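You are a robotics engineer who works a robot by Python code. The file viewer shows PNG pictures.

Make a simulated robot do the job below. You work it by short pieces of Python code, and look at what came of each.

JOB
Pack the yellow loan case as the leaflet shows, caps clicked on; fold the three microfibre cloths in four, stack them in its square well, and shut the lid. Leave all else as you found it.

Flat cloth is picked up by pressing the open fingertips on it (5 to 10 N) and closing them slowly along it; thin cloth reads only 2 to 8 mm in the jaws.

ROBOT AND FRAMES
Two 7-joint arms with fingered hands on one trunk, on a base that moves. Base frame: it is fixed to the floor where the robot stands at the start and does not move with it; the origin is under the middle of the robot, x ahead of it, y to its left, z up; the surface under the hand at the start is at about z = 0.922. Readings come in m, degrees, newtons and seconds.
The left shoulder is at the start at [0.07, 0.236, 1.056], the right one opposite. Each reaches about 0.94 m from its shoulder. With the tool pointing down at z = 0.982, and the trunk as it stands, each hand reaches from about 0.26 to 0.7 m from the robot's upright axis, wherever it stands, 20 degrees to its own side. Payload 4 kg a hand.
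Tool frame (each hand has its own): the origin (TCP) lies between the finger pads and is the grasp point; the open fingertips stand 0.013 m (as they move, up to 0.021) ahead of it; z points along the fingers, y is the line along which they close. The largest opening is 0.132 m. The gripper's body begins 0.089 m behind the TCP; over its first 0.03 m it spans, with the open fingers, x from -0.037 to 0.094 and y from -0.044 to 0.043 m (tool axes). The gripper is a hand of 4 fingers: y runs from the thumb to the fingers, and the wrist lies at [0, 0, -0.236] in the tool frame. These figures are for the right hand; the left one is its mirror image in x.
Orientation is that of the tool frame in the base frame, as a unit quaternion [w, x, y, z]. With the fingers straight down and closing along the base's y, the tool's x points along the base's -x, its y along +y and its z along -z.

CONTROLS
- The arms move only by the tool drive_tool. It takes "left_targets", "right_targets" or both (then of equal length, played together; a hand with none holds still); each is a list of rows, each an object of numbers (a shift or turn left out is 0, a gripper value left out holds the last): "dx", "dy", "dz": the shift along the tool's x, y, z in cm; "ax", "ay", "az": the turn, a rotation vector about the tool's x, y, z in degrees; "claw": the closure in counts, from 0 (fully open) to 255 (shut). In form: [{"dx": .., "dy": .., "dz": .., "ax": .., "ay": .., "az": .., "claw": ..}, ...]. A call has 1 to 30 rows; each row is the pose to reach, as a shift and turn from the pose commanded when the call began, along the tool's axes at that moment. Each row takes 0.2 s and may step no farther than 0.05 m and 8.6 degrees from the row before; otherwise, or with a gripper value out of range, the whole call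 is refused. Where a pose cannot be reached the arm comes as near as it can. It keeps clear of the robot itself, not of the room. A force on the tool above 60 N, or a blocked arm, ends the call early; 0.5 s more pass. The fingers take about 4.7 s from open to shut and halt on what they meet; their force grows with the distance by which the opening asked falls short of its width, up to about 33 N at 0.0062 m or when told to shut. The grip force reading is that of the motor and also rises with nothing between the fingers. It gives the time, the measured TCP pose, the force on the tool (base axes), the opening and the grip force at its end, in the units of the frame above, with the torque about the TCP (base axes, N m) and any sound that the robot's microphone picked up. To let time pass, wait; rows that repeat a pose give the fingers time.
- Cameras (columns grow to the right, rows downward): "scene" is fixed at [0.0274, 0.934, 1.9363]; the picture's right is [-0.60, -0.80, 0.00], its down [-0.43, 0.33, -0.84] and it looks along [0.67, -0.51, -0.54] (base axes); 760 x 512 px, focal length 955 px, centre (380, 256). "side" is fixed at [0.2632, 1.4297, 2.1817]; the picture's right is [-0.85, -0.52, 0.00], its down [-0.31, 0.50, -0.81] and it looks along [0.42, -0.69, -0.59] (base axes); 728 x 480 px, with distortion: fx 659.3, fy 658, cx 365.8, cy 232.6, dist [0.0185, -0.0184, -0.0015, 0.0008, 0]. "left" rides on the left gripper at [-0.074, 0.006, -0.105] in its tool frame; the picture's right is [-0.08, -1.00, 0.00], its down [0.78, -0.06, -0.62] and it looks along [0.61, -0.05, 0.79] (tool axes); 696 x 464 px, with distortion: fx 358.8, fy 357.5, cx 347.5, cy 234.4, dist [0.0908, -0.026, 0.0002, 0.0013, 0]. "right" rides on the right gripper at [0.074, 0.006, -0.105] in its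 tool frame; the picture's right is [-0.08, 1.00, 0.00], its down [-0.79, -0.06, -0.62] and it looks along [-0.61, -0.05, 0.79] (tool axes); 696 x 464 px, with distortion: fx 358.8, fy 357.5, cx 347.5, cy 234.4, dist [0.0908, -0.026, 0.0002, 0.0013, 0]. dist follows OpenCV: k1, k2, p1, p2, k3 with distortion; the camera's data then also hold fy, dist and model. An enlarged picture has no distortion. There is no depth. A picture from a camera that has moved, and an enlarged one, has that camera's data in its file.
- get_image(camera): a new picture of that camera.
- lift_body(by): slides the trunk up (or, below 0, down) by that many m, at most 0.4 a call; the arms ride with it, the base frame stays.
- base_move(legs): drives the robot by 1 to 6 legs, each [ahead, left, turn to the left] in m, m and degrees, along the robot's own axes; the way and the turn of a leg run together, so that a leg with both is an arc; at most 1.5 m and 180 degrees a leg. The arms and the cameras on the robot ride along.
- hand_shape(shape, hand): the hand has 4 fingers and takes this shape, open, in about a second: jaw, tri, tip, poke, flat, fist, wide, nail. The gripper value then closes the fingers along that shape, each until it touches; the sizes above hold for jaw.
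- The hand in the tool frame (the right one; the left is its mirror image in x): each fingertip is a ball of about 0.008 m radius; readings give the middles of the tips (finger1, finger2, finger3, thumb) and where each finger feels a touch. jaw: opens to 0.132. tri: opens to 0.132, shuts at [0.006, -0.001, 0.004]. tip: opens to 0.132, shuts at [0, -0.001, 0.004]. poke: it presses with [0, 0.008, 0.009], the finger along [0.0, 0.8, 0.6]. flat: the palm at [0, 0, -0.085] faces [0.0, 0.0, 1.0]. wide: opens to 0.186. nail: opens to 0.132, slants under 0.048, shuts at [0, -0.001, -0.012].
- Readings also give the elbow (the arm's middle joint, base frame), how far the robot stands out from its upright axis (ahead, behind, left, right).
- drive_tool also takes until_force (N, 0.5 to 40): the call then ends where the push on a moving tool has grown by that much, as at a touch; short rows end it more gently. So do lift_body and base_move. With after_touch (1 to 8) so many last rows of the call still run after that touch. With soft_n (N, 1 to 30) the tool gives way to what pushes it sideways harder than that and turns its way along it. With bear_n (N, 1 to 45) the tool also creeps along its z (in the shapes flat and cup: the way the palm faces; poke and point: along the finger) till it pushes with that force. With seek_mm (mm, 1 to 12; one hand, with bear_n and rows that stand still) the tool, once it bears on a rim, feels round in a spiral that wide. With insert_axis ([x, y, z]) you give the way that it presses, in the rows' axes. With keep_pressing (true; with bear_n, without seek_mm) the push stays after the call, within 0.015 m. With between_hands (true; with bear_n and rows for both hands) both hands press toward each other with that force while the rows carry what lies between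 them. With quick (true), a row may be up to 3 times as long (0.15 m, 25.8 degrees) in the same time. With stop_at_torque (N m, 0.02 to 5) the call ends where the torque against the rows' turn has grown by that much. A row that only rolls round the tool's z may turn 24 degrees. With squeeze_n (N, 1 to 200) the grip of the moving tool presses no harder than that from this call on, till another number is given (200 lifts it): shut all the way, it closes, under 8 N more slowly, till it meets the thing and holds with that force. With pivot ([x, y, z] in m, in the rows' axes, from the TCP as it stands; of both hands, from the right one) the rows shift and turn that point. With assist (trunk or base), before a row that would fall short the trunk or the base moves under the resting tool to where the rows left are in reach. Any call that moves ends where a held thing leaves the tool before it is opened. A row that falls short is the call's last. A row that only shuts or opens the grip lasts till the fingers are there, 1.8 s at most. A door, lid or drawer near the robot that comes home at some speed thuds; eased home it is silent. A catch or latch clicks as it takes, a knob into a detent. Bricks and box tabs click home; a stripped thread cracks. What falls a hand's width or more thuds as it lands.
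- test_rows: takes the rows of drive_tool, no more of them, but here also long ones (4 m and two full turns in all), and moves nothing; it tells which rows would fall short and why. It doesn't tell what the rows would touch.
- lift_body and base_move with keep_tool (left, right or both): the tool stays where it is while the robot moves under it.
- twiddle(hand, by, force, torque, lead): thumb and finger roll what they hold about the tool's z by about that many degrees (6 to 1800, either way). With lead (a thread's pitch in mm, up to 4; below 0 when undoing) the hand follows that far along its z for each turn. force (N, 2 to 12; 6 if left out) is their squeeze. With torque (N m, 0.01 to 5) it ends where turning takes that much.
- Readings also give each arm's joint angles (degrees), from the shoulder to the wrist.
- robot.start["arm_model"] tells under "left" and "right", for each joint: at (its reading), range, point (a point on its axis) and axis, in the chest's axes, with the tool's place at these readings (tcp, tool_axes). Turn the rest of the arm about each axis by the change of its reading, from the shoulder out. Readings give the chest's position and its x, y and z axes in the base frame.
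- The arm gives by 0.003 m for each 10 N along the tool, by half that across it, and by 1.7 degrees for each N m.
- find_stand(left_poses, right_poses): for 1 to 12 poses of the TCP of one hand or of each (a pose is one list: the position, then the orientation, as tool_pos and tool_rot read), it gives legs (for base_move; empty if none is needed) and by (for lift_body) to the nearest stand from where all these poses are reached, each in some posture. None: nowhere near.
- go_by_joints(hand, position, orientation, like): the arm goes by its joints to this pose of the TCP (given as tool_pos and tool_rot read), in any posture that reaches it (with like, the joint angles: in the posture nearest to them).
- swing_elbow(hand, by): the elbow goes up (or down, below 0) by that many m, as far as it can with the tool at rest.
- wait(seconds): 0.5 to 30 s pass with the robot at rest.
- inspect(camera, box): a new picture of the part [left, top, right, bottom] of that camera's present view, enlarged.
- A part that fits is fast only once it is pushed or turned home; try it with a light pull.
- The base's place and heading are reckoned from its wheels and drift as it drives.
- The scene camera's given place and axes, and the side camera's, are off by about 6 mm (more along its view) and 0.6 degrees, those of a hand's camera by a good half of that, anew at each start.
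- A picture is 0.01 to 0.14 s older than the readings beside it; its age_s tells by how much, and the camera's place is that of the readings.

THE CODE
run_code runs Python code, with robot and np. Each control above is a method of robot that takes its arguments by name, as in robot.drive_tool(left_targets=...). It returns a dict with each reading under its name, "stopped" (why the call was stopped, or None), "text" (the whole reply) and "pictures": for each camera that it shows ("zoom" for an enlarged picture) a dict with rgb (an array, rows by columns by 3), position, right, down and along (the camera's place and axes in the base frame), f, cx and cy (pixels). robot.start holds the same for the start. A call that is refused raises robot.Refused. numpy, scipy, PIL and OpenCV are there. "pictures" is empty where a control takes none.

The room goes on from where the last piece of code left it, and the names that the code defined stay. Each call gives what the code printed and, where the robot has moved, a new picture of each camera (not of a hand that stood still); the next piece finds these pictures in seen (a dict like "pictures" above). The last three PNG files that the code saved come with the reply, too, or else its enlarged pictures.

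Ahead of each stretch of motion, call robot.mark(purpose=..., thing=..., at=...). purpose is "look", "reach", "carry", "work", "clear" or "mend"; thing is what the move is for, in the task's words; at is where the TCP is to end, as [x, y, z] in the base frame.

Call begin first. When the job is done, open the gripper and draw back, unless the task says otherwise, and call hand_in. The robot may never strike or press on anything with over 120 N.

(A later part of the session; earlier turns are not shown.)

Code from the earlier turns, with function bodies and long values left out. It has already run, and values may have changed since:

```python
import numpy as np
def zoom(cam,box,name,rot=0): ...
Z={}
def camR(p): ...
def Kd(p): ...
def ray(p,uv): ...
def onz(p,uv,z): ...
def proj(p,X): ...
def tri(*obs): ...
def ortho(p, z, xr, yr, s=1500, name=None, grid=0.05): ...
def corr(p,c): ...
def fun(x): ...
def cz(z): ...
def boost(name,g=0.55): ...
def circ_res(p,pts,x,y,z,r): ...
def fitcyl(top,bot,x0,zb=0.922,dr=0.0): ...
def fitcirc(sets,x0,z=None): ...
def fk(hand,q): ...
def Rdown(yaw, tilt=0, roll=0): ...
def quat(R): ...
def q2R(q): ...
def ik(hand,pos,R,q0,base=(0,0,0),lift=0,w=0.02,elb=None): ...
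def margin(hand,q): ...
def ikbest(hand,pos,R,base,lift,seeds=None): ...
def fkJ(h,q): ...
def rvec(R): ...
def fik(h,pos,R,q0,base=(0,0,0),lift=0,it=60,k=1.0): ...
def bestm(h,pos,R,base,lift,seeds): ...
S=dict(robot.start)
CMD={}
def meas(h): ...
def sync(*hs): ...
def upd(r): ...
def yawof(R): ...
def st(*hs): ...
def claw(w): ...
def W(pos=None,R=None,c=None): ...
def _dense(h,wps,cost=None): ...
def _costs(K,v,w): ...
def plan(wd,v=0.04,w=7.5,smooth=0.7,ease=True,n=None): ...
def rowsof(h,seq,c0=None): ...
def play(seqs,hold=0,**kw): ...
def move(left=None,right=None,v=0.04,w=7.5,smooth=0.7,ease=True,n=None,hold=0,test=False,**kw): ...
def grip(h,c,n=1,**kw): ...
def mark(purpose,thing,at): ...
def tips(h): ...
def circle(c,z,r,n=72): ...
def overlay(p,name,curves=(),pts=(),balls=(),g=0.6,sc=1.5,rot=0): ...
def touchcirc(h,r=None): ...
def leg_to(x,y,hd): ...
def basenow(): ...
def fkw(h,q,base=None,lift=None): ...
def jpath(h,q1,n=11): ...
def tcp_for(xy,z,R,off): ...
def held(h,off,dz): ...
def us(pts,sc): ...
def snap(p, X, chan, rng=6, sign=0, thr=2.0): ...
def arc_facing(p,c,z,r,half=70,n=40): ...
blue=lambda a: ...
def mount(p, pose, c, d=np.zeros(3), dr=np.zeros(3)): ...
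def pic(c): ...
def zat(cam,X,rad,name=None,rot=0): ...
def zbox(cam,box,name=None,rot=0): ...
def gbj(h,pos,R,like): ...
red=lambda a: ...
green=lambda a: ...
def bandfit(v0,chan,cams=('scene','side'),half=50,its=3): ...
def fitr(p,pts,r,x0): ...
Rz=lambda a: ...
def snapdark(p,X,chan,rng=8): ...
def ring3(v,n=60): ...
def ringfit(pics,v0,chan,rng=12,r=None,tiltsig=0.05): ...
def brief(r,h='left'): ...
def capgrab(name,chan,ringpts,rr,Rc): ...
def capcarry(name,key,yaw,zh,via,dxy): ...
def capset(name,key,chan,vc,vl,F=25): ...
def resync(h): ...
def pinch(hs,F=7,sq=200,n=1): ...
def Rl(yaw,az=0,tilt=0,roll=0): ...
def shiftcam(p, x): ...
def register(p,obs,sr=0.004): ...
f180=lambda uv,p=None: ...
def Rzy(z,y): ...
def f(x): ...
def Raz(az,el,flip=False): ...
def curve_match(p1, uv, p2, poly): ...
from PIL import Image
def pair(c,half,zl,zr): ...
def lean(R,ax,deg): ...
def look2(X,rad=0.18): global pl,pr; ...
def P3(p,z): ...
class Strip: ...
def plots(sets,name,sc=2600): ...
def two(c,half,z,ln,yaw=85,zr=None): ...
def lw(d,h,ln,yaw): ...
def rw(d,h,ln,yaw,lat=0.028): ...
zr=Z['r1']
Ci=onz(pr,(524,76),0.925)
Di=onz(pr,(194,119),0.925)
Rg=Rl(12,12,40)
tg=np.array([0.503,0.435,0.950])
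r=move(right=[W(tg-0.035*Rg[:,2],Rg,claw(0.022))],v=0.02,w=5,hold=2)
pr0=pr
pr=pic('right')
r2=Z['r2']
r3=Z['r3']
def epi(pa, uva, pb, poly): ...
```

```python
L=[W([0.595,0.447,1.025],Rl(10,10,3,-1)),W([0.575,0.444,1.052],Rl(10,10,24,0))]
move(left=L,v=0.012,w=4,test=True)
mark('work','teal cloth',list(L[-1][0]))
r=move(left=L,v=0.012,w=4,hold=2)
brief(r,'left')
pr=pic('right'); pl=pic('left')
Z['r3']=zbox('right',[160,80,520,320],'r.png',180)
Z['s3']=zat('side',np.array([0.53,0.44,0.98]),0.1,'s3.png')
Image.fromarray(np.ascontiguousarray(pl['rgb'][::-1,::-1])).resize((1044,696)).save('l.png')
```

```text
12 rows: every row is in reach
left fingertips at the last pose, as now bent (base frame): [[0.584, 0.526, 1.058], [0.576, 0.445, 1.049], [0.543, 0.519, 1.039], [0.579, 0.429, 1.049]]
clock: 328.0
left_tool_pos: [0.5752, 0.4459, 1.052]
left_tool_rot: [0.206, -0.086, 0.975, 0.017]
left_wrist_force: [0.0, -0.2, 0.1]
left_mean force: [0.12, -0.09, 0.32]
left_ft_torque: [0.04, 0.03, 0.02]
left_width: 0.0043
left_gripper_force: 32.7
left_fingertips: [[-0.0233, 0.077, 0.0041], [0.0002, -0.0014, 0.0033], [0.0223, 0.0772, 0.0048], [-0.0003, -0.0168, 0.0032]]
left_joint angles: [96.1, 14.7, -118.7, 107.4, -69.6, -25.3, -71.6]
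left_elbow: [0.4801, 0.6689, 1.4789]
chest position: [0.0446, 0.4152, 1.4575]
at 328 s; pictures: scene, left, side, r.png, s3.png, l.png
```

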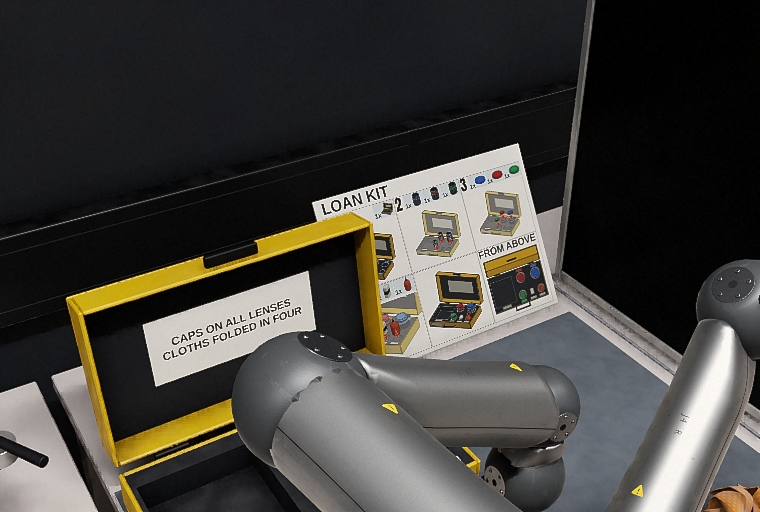

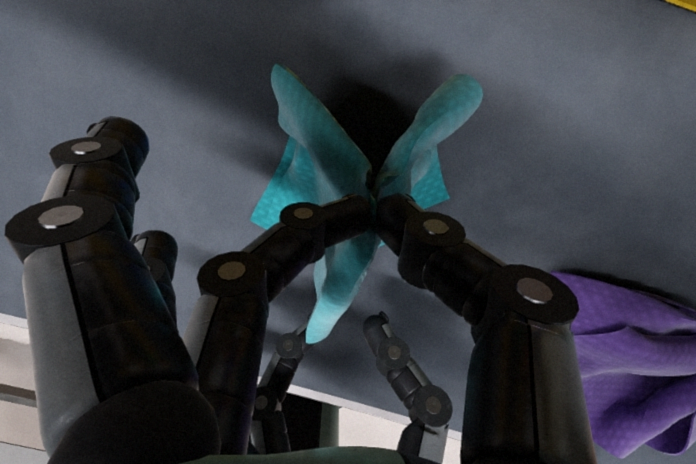

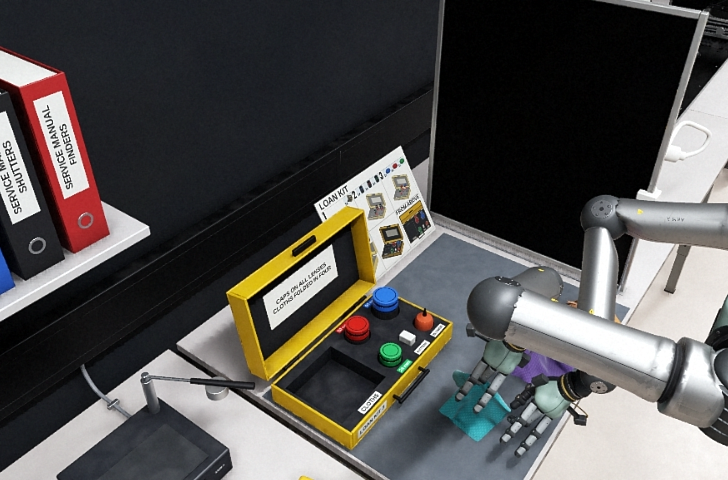

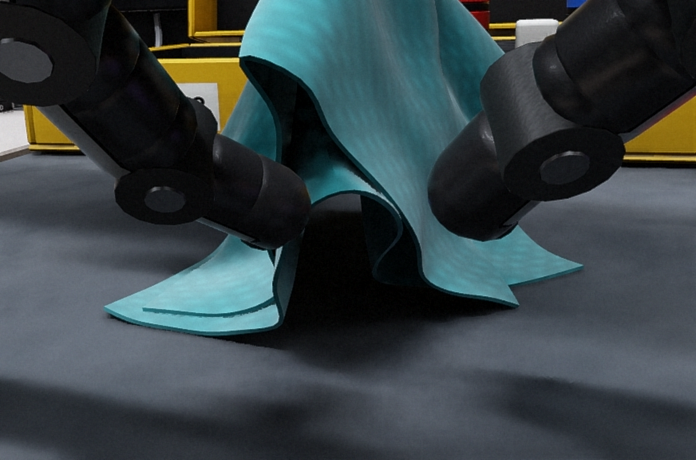

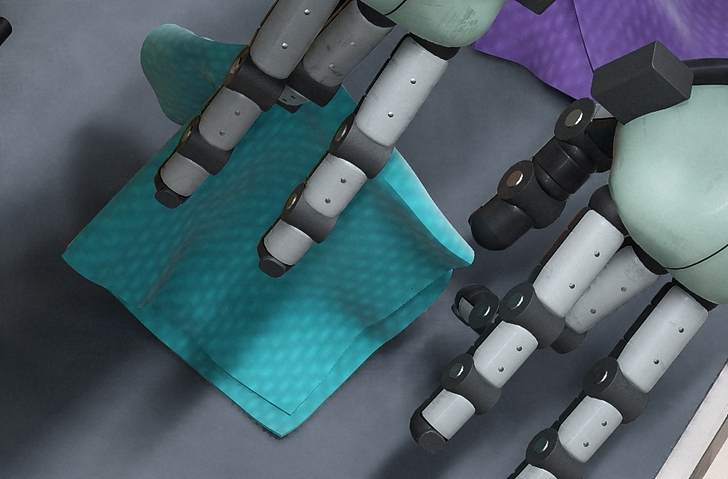

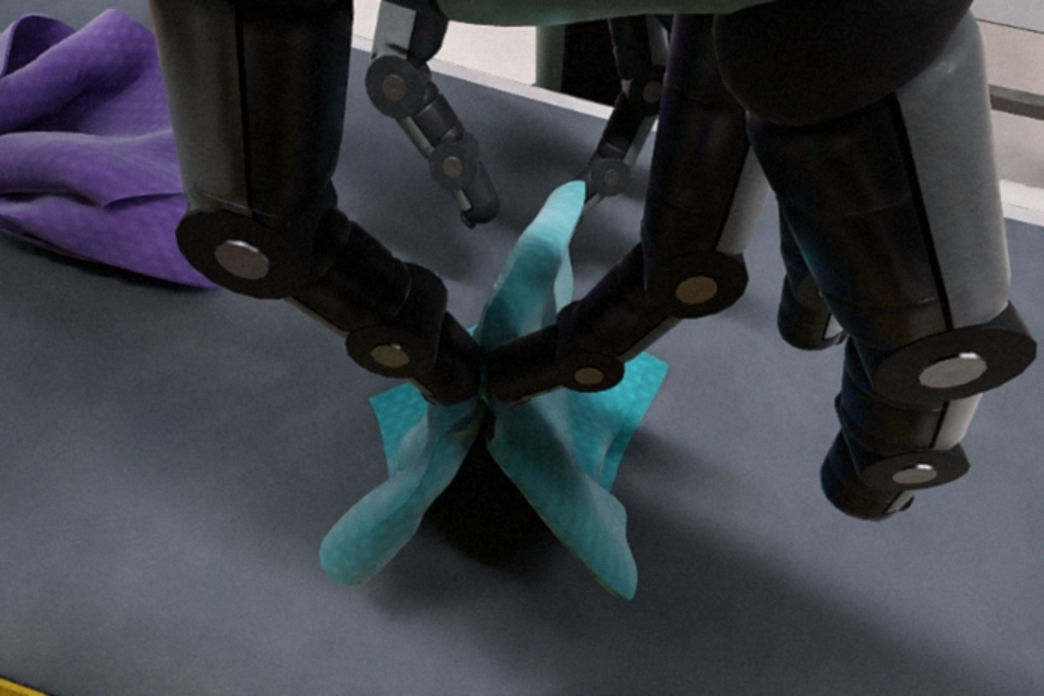

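```python
L=[W([0.595,0.447,1.015],Rl(10,10,3,-1)),W([0.615,0.451,0.975],Rl(10,190,6,-2)),W([0.625,0.453,0.945],Rl(10,190,5,-2))]
Rr=[W([0.465,0.42,1.0],Rl(20,12,32)),W([0.47,0.39,1.02],Rl(45,12,20)),W([0.50,0.35,1.02],Rl(75,12,6),claw(0.024))]
mark('mend','teal cloth',list(L[-1][0]))
r=move(left=L,right=Rr,v=0.016,w=7)
r=grip('left',claw(0.024))
r=move(left=[W([0.625,0.455,1.0]),W([0.55,0.53,1.03],Rdown(80))],v=0.025,w=8,hold=1)
brief(r,'both')
look2([0.55,0.44,0.94],0.14)
```

```text
clock: 335.4
left_tool_pos: [0.5501, 0.5318, 1.0308]
left_tool_rot: [-0.001, -0.641, 0.767, 0.001]
left_wrist_force: [0.0, 0.1, 0.8]
left_ft_torque: [-0.02, 0.01, 0.01]
left_width: 0.0229
left_gripper_force: 0.1
left_fingertips: [[-0.023, 0.1023, -0.0121], [-0.0003, 0.0207, 0.0056], [0.0231, 0.1021, -0.0113], [-0.0001, -0.0219, 0.0042]]
left_joint angles: [88.2, 34.2, -108.1, 101.7, -71.6, -5.3, -27.4]
left_elbow: [0.452, 0.7811, 1.439]
right_tool_pos: [0.5007, 0.3502, 1.0203]
right_tool_rot: [0.046, -0.606, 0.794, -0.023]
right_wrist_force: [-0.2, 0.4, -0.3]
right_ft_torque: [-0.08, -0.04, 0.01]
right_width: 0.0227
right_gripper_force: 0.2
right_fingertips: [[0.0228, 0.1039, -0.0118], [0.0, 0.019, 0.005], [-0.0231, 0.1023, -0.0118], [0.0004, -0.0222, 0.0039]]
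right_joint angles: [99.8, 7.5, -126.0, 104.1, -52.9, -4.4, 13.3]
right_elbow: [0.4259, 0.1179, 1.4991]
chest position: [0.0447, 0.4155, 1.4575]
at 335 s; pictures: scene, right, left, side, s2.png, l.png, r.png
```

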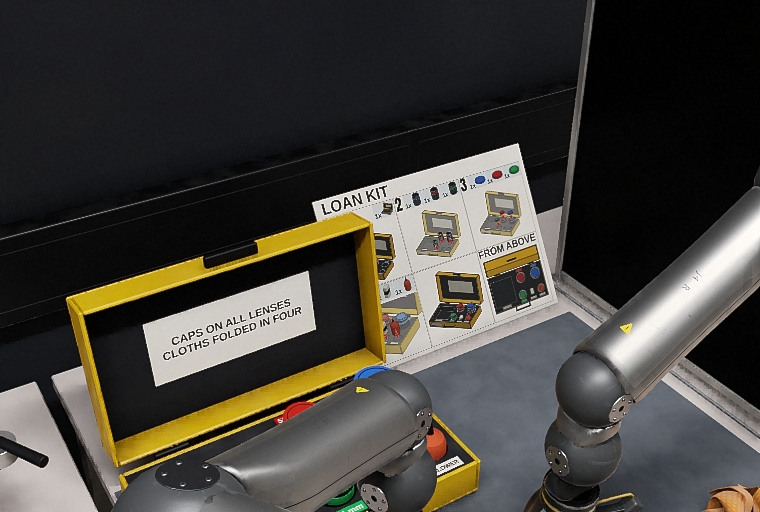

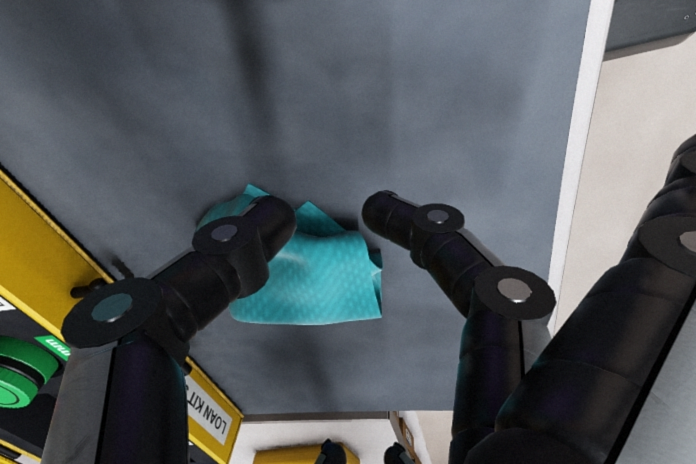

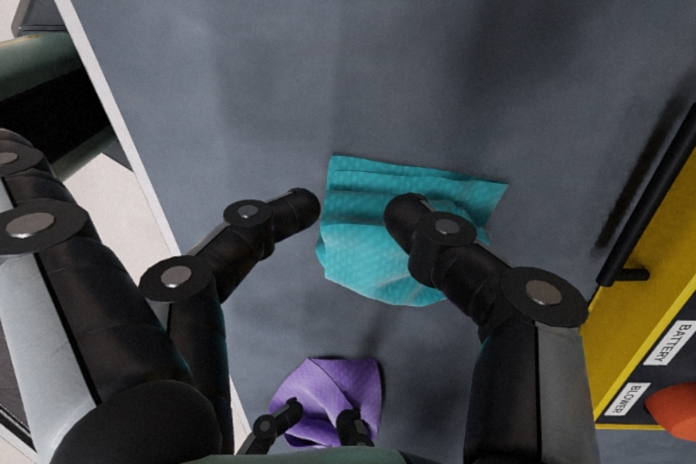

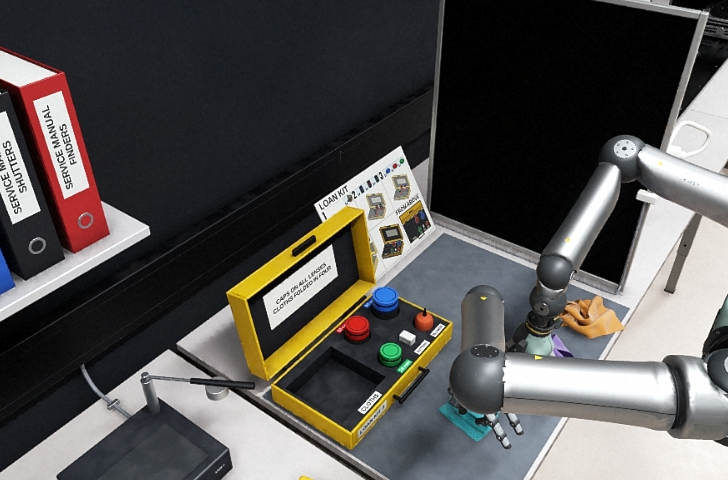

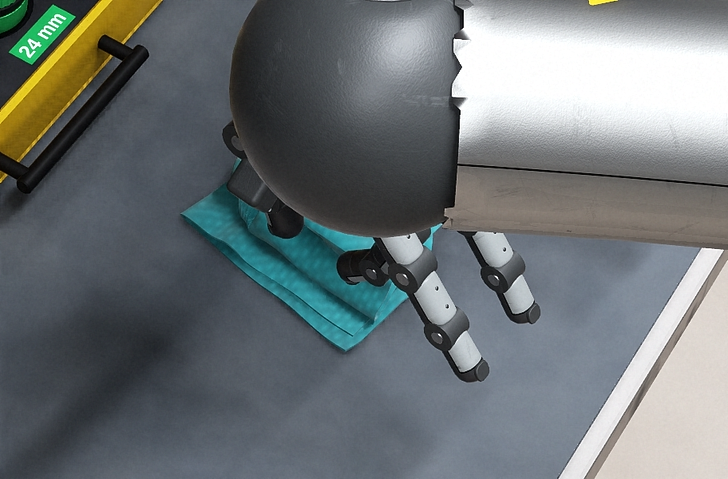

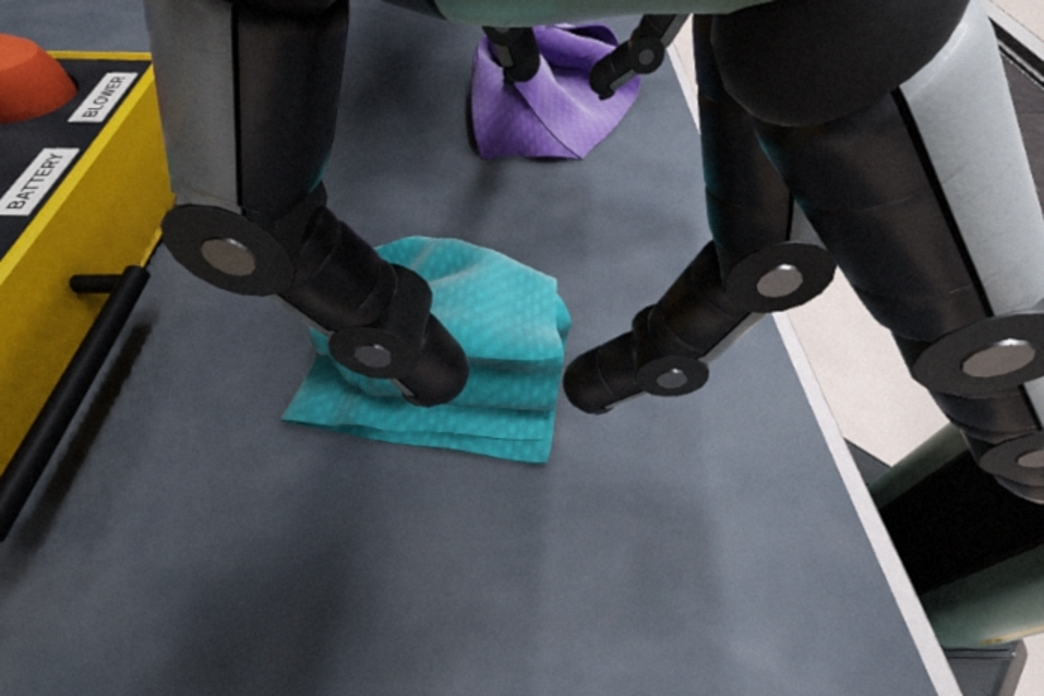

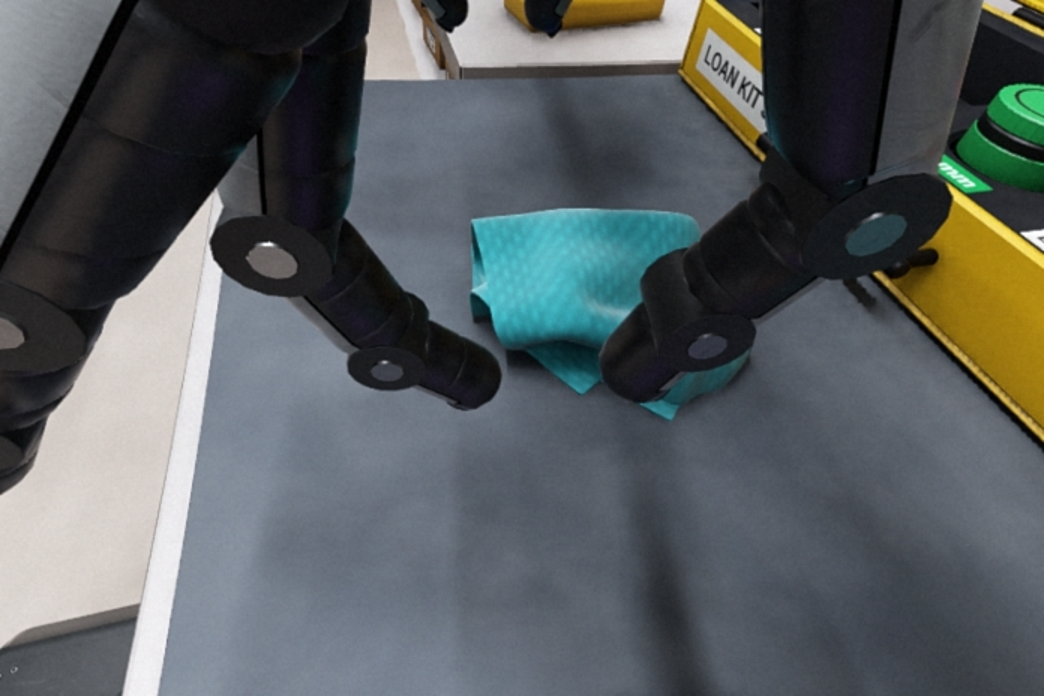

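```python
Z['l1']=zbox('left',[300,130,540,290],'l.png',180)
o1=ortho(Z['l1'],0.928,(0.50,0.66),(0.42,0.54),s=5000,name='o1.png',grid=0.01)
print('A',onz(pl,(334,171),0.929),'C',onz(pl,(332,155),0.925),'M1',onz(pl,(508,185),0.927))
print('B',onz(pr,(307,201),0.925),'D',onz(pr,(248,184),0.925))
Z['r1']=zbox('right',[180,170,420,330],'r.png',180)
```

```text
A [0.5366 0.5011 0.929 ] C [0.5363 0.5104 0.925 ] M1 [0.6486 0.478  0.927 ]
B [0.5501 0.3966 0.925 ] D [0.5822 0.3735 0.925 ]
at 335 s; pictures: l.png, o1.png, r.png
```

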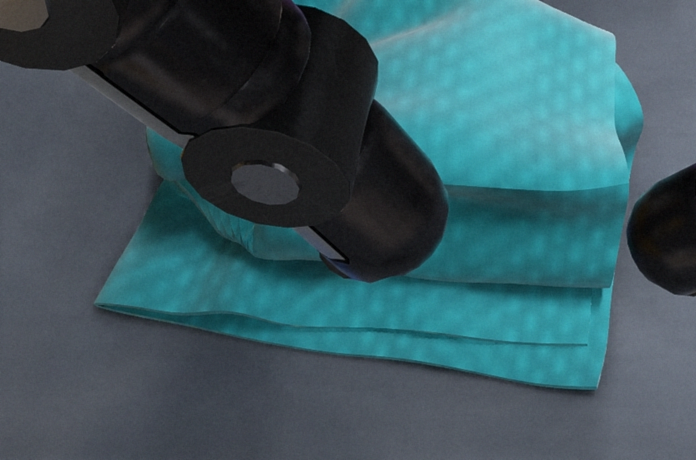

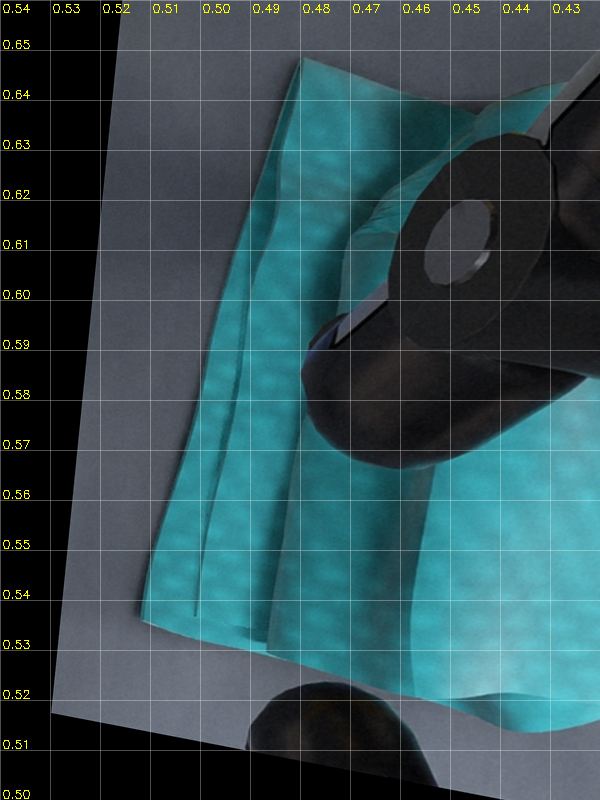

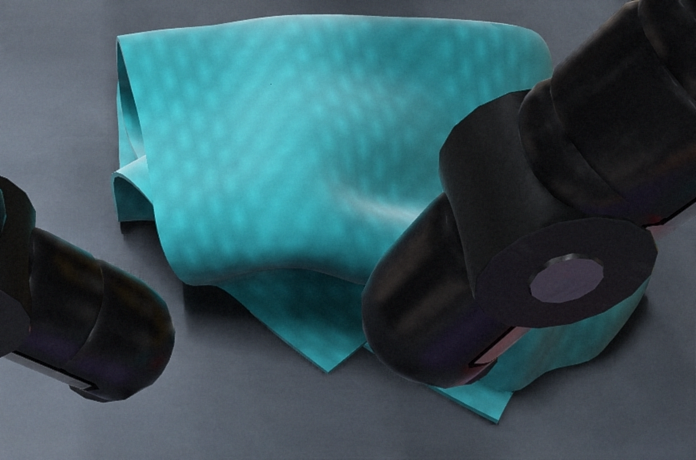

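```python
def tpinch(h,tp,R,pre=None,z0=0.95,F=7):
    ws=([] if pre is None else pre)+[W(P3(tp,z0),R)]
    r=move(**{h:ws},v=0.018,w=7.5)
    r=move(**{h:[W(P3(tp,0.925),R)]},v=0.005,until_force=3)
    print('touch z',S[h+'_tool_pos'])
    resync(h)
    r=pinch(h,F=F,n=2)
    print('width',S[h+'_width'],'z',S[h+'_tool_pos'],S[h+'_fingertips'],r['stopped'])
    resync(h)
    return r
tp=np.array([0.563,0.4925,0]); Ra=Rl(79,-101,7,-2)
mark('reach','teal cloth',list(P3(tp,0.935)))
r=tpinch('left',tp,Ra,pre=[W([0.565,0.505,0.96],Ra)],z0=0.944)
pl=pic('left')
Z['l1']=zbox('left',[200,80,560,320],'l.png',180)
```

```text
STOPPED: stopped in row 5 (left hand): the force on the tool changed by as much as was asked; the commanded pose now lies on the row's line, as far along as the tool got
touch z [0.563, 0.4939, 0.9359]
width 0.0004 z [0.5635, 0.4941, 0.9341] [[-0.0229, 0.088, -0.0013], [0.0004, -0.0019, 0.0033], [0.024, 0.0897, -0.0028], [-0.0005, -0.013, 0.0016]] None
at 342 s; pictures: scene, left, side, l.png
```

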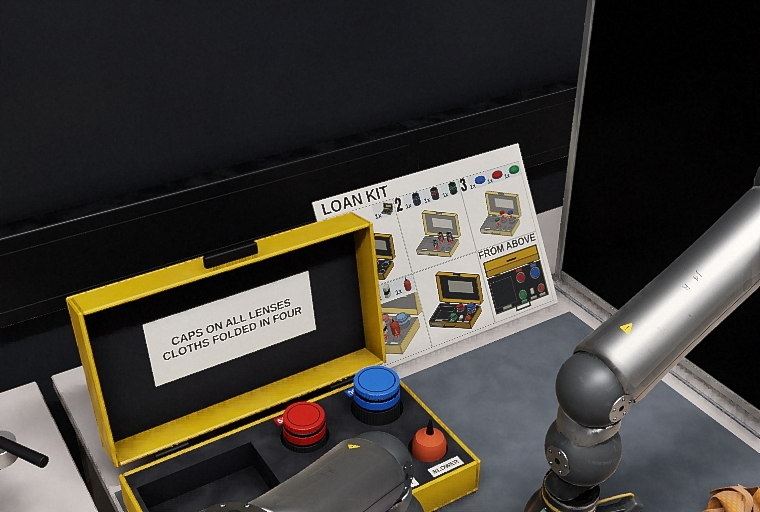

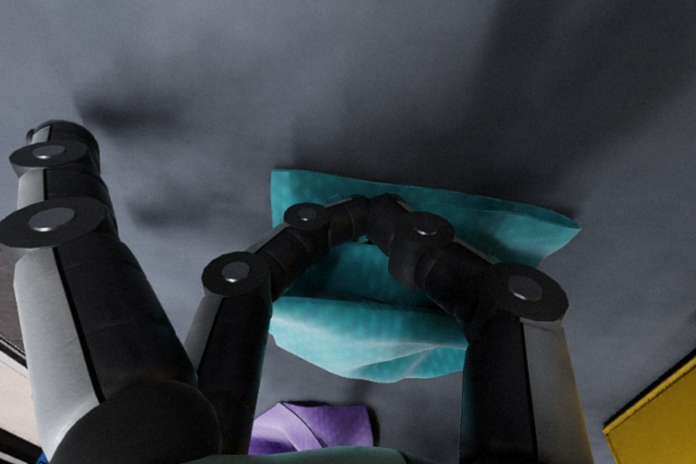

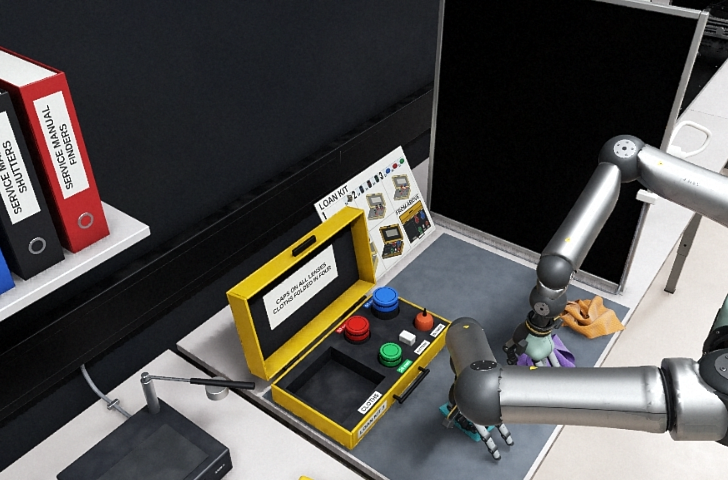

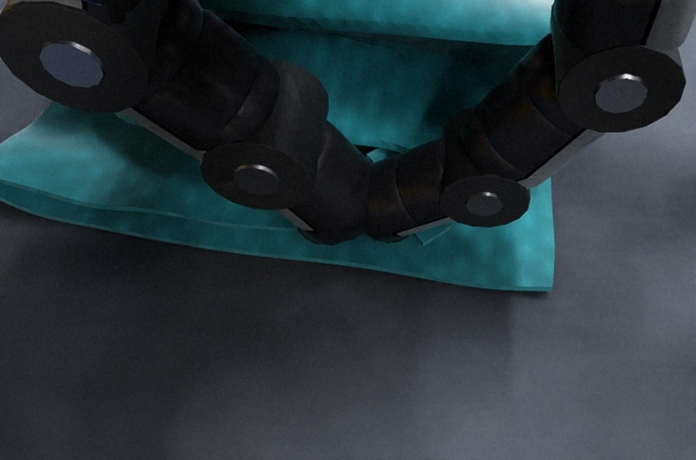

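```python
p0,R0=CMD['left']
mark('work','teal cloth',[0.565,0.52,0.96])
r=move(left=[W([0.564,0.497,0.942],R0),W([0.565,0.52,0.958],R0)],v=0.008,hold=1)
brief(r,'left')
pl=pic('left')
Z['l1']=zbox('left',[200,80,560,320],'l.png',180)
```

```text
STOPPED: stopped in row 4 (left hand): the held thing left the tool; the commanded pose is now the measured one
clock: 342.6
left_tool_pos: [0.563, 0.5048, 0.9471]
left_tool_rot: [-0.06, -0.635, 0.77, -0.025]
left_wrist_force: [-0.3, -0.6, 0.3]
left_ft_torque: [0.09, -0.06, 0.01]
left_width: 0.0004
left_gripper_force: 32.6
left_fingertips: [[-0.0233, 0.0783, 0.0029], [0.0004, -0.0019, 0.0033], [0.0233, 0.0769, 0.0042], [-0.0005, -0.013, 0.0016]]
left_joint angles: [78.2, 30.5, -108.6, 87.3, -60.6, -3.1, -39.2]
left_elbow: [0.452, 0.7613, 1.384]
chest position: [0.0448, 0.4158, 1.4575]
stopped in row 4 (left hand): the held thing left the tool; the commanded pose is now the measured one
at 343 s; pictures: scene, left, side, l.png
```

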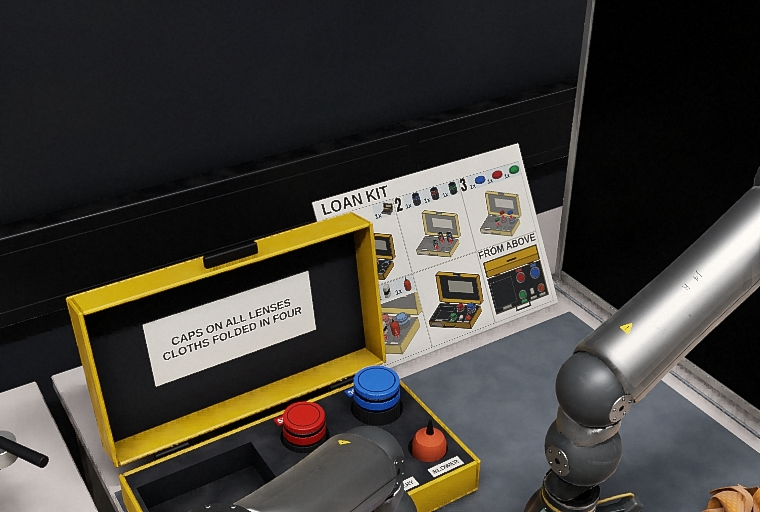

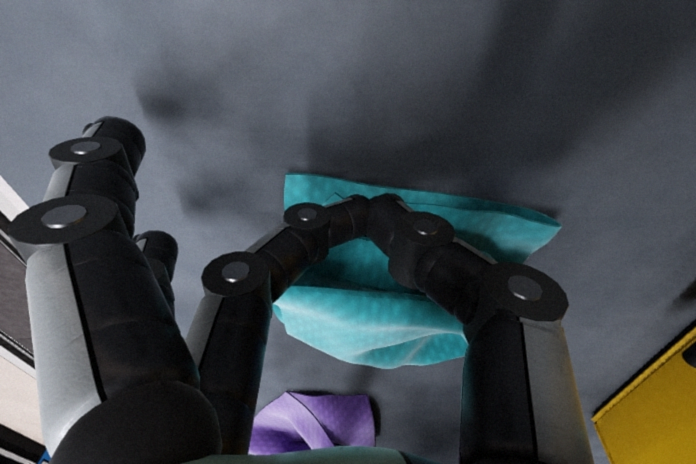

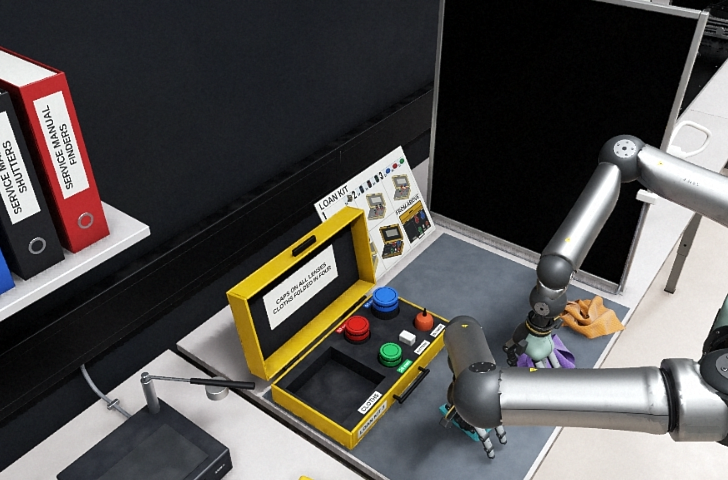

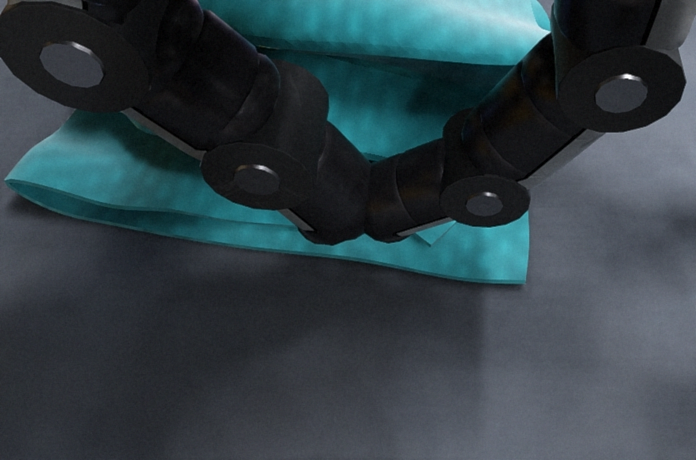

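```python
sync('left')
pr=pic('right')
Z['r1']=zbox('right',[180,170,420,330],'r.png',180)
o1=ortho(Z['r1'],0.926,(0.50,0.66),(0.35,0.48),s=5000,name='o1.png',grid=0.01)
Z['s1']=zat('side',np.array([0.57,0.44,0.94]),0.09,'s1.png')
```

```text
at 343 s; pictures: r.png, o1.png, s1.png
```

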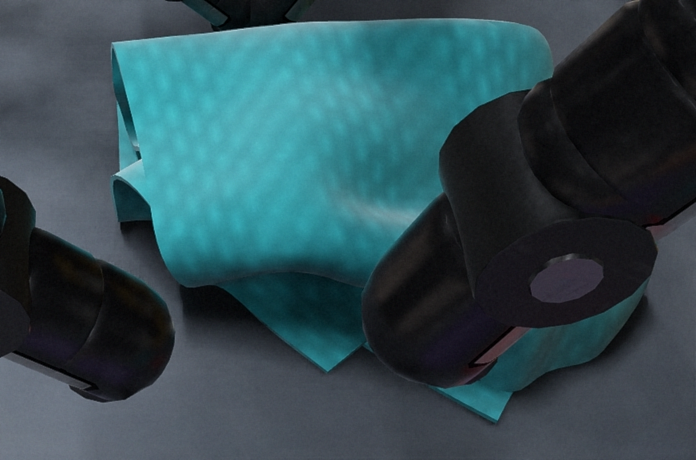

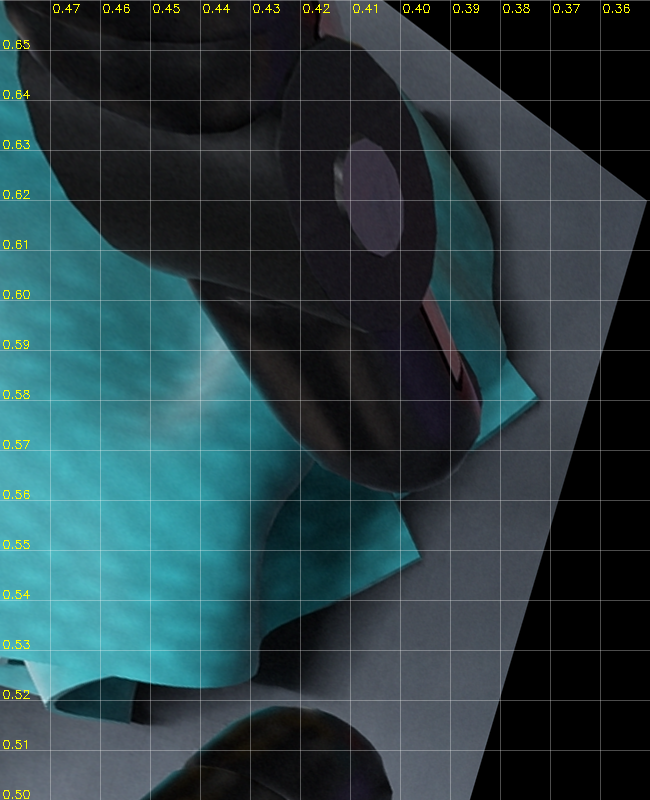

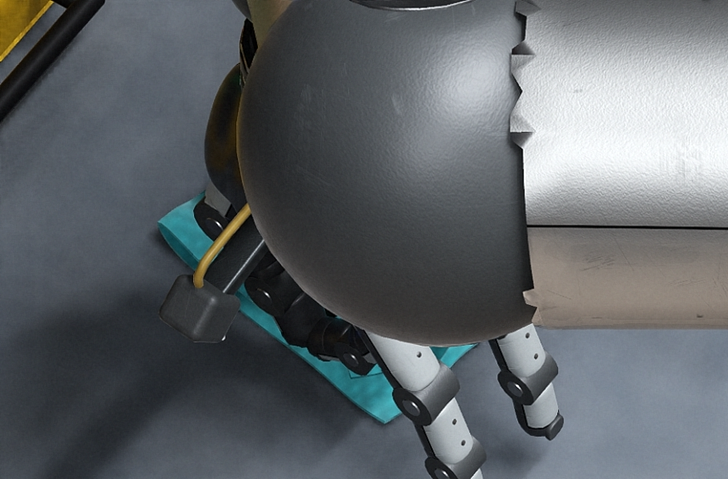

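```python
Ra=Rl(76,-104,8,-2); Rb=Rl(76,76,8,0)
a=np.array([0.565,0.497,0]); b=np.array([0.572,0.399,0]); g=np.array([0.05,1,0])
mark('mend','teal cloth',list(P3(a,0.936)))
r=move(left=[W(P3(a+[0,0.006,0],0.955),Ra,claw(0.03)),W(P3(a,0.941),Ra)],right=[W([0.56,0.375,0.975],Rb),W(P3(b,0.942),Rb)],v=0.012,hold=2)
r=move(left=[W(P3(a,0.941),Ra)],right=[W(P3(b,0.942),Rb)],n=6,bear_n=3)
print(S['left_tool_pos'],S['right_tool_pos'],S['left_wrist_force'],S['right_wrist_force'])
pl=pic('left');pr=pic('right')
Z['l1']=zbox('left',[200,80,560,320],'l.png',180);Z['r1']=zbox('right',[140,80,500,320],'r.png',180)
```

```text
[0.5642, 0.4962, 0.9372] [0.5736, 0.3992, 0.9392] [0.0, -0.2, 0.9] [0.3, -0.3, 2.9]
at 347 s; pictures: scene, right, left, side, l.png, r.png
```

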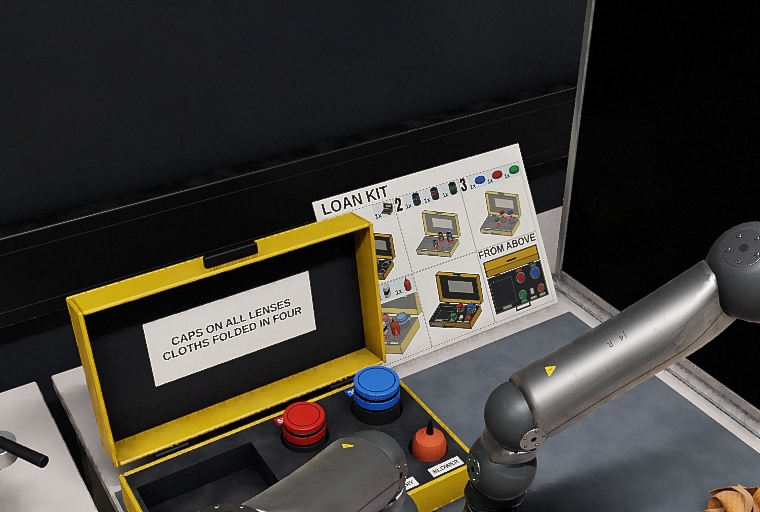

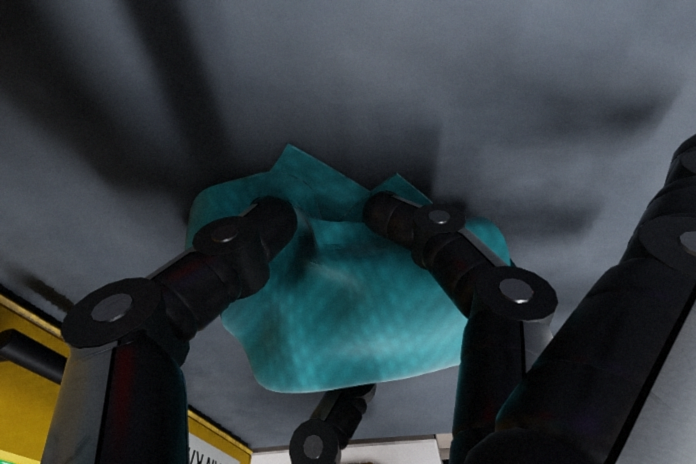

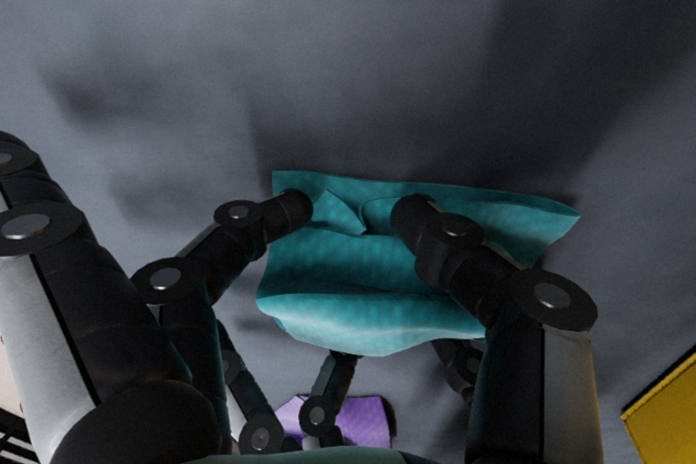

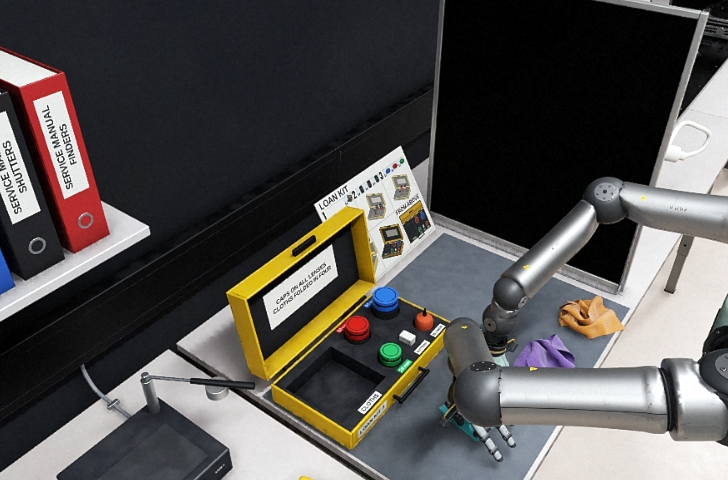

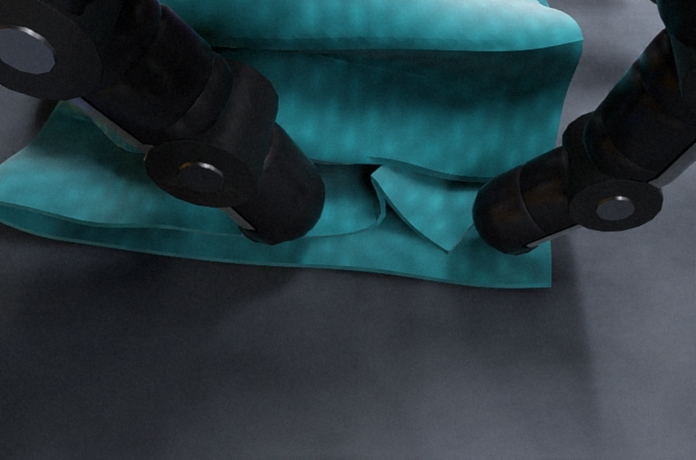

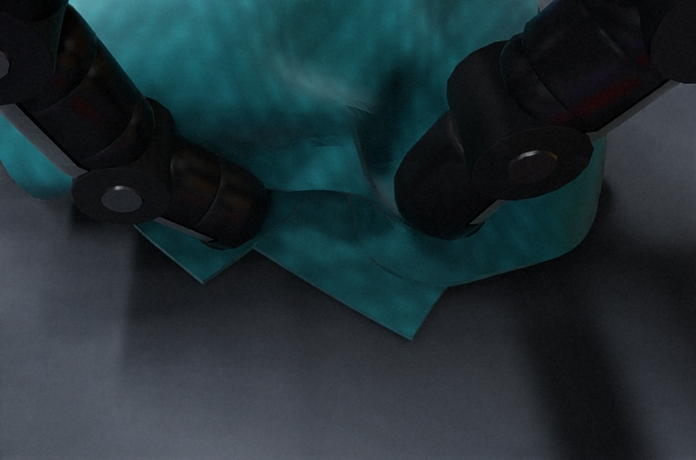

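```python
resync('left');resync('right')
pa,Ra_=CMD['left'];pb,Rb_=CMD['right']
print(pa,pb)
r=move(left=[W(pa+[0,0,-0.001],Ra_),W(pa+[0.004,0.06,-0.001],Ra_)],right=[W(pb,Rb_),W(pb+[-0.006,-0.05,0],Rb_)],v=0.008,bear_n=3)
print(S['left_tool_pos'],S['right_tool_pos'],S['left_wrist_force'],S['right_wrist_force'])
resync('left');resync('right')
look2([0.57,0.45,0.94],0.14)
```

```text
[0.5642 0.4962 0.9367] [0.5736 0.3992 0.9377]
[0.5692, 0.5538, 0.9348] [0.5673, 0.3522, 0.9382] [-0.3, -2.5, 5.1] [-0.1, 3.0, 4.6]
at 350 s; pictures: scene, right, left, side, s2.png, l.png, r.png
```

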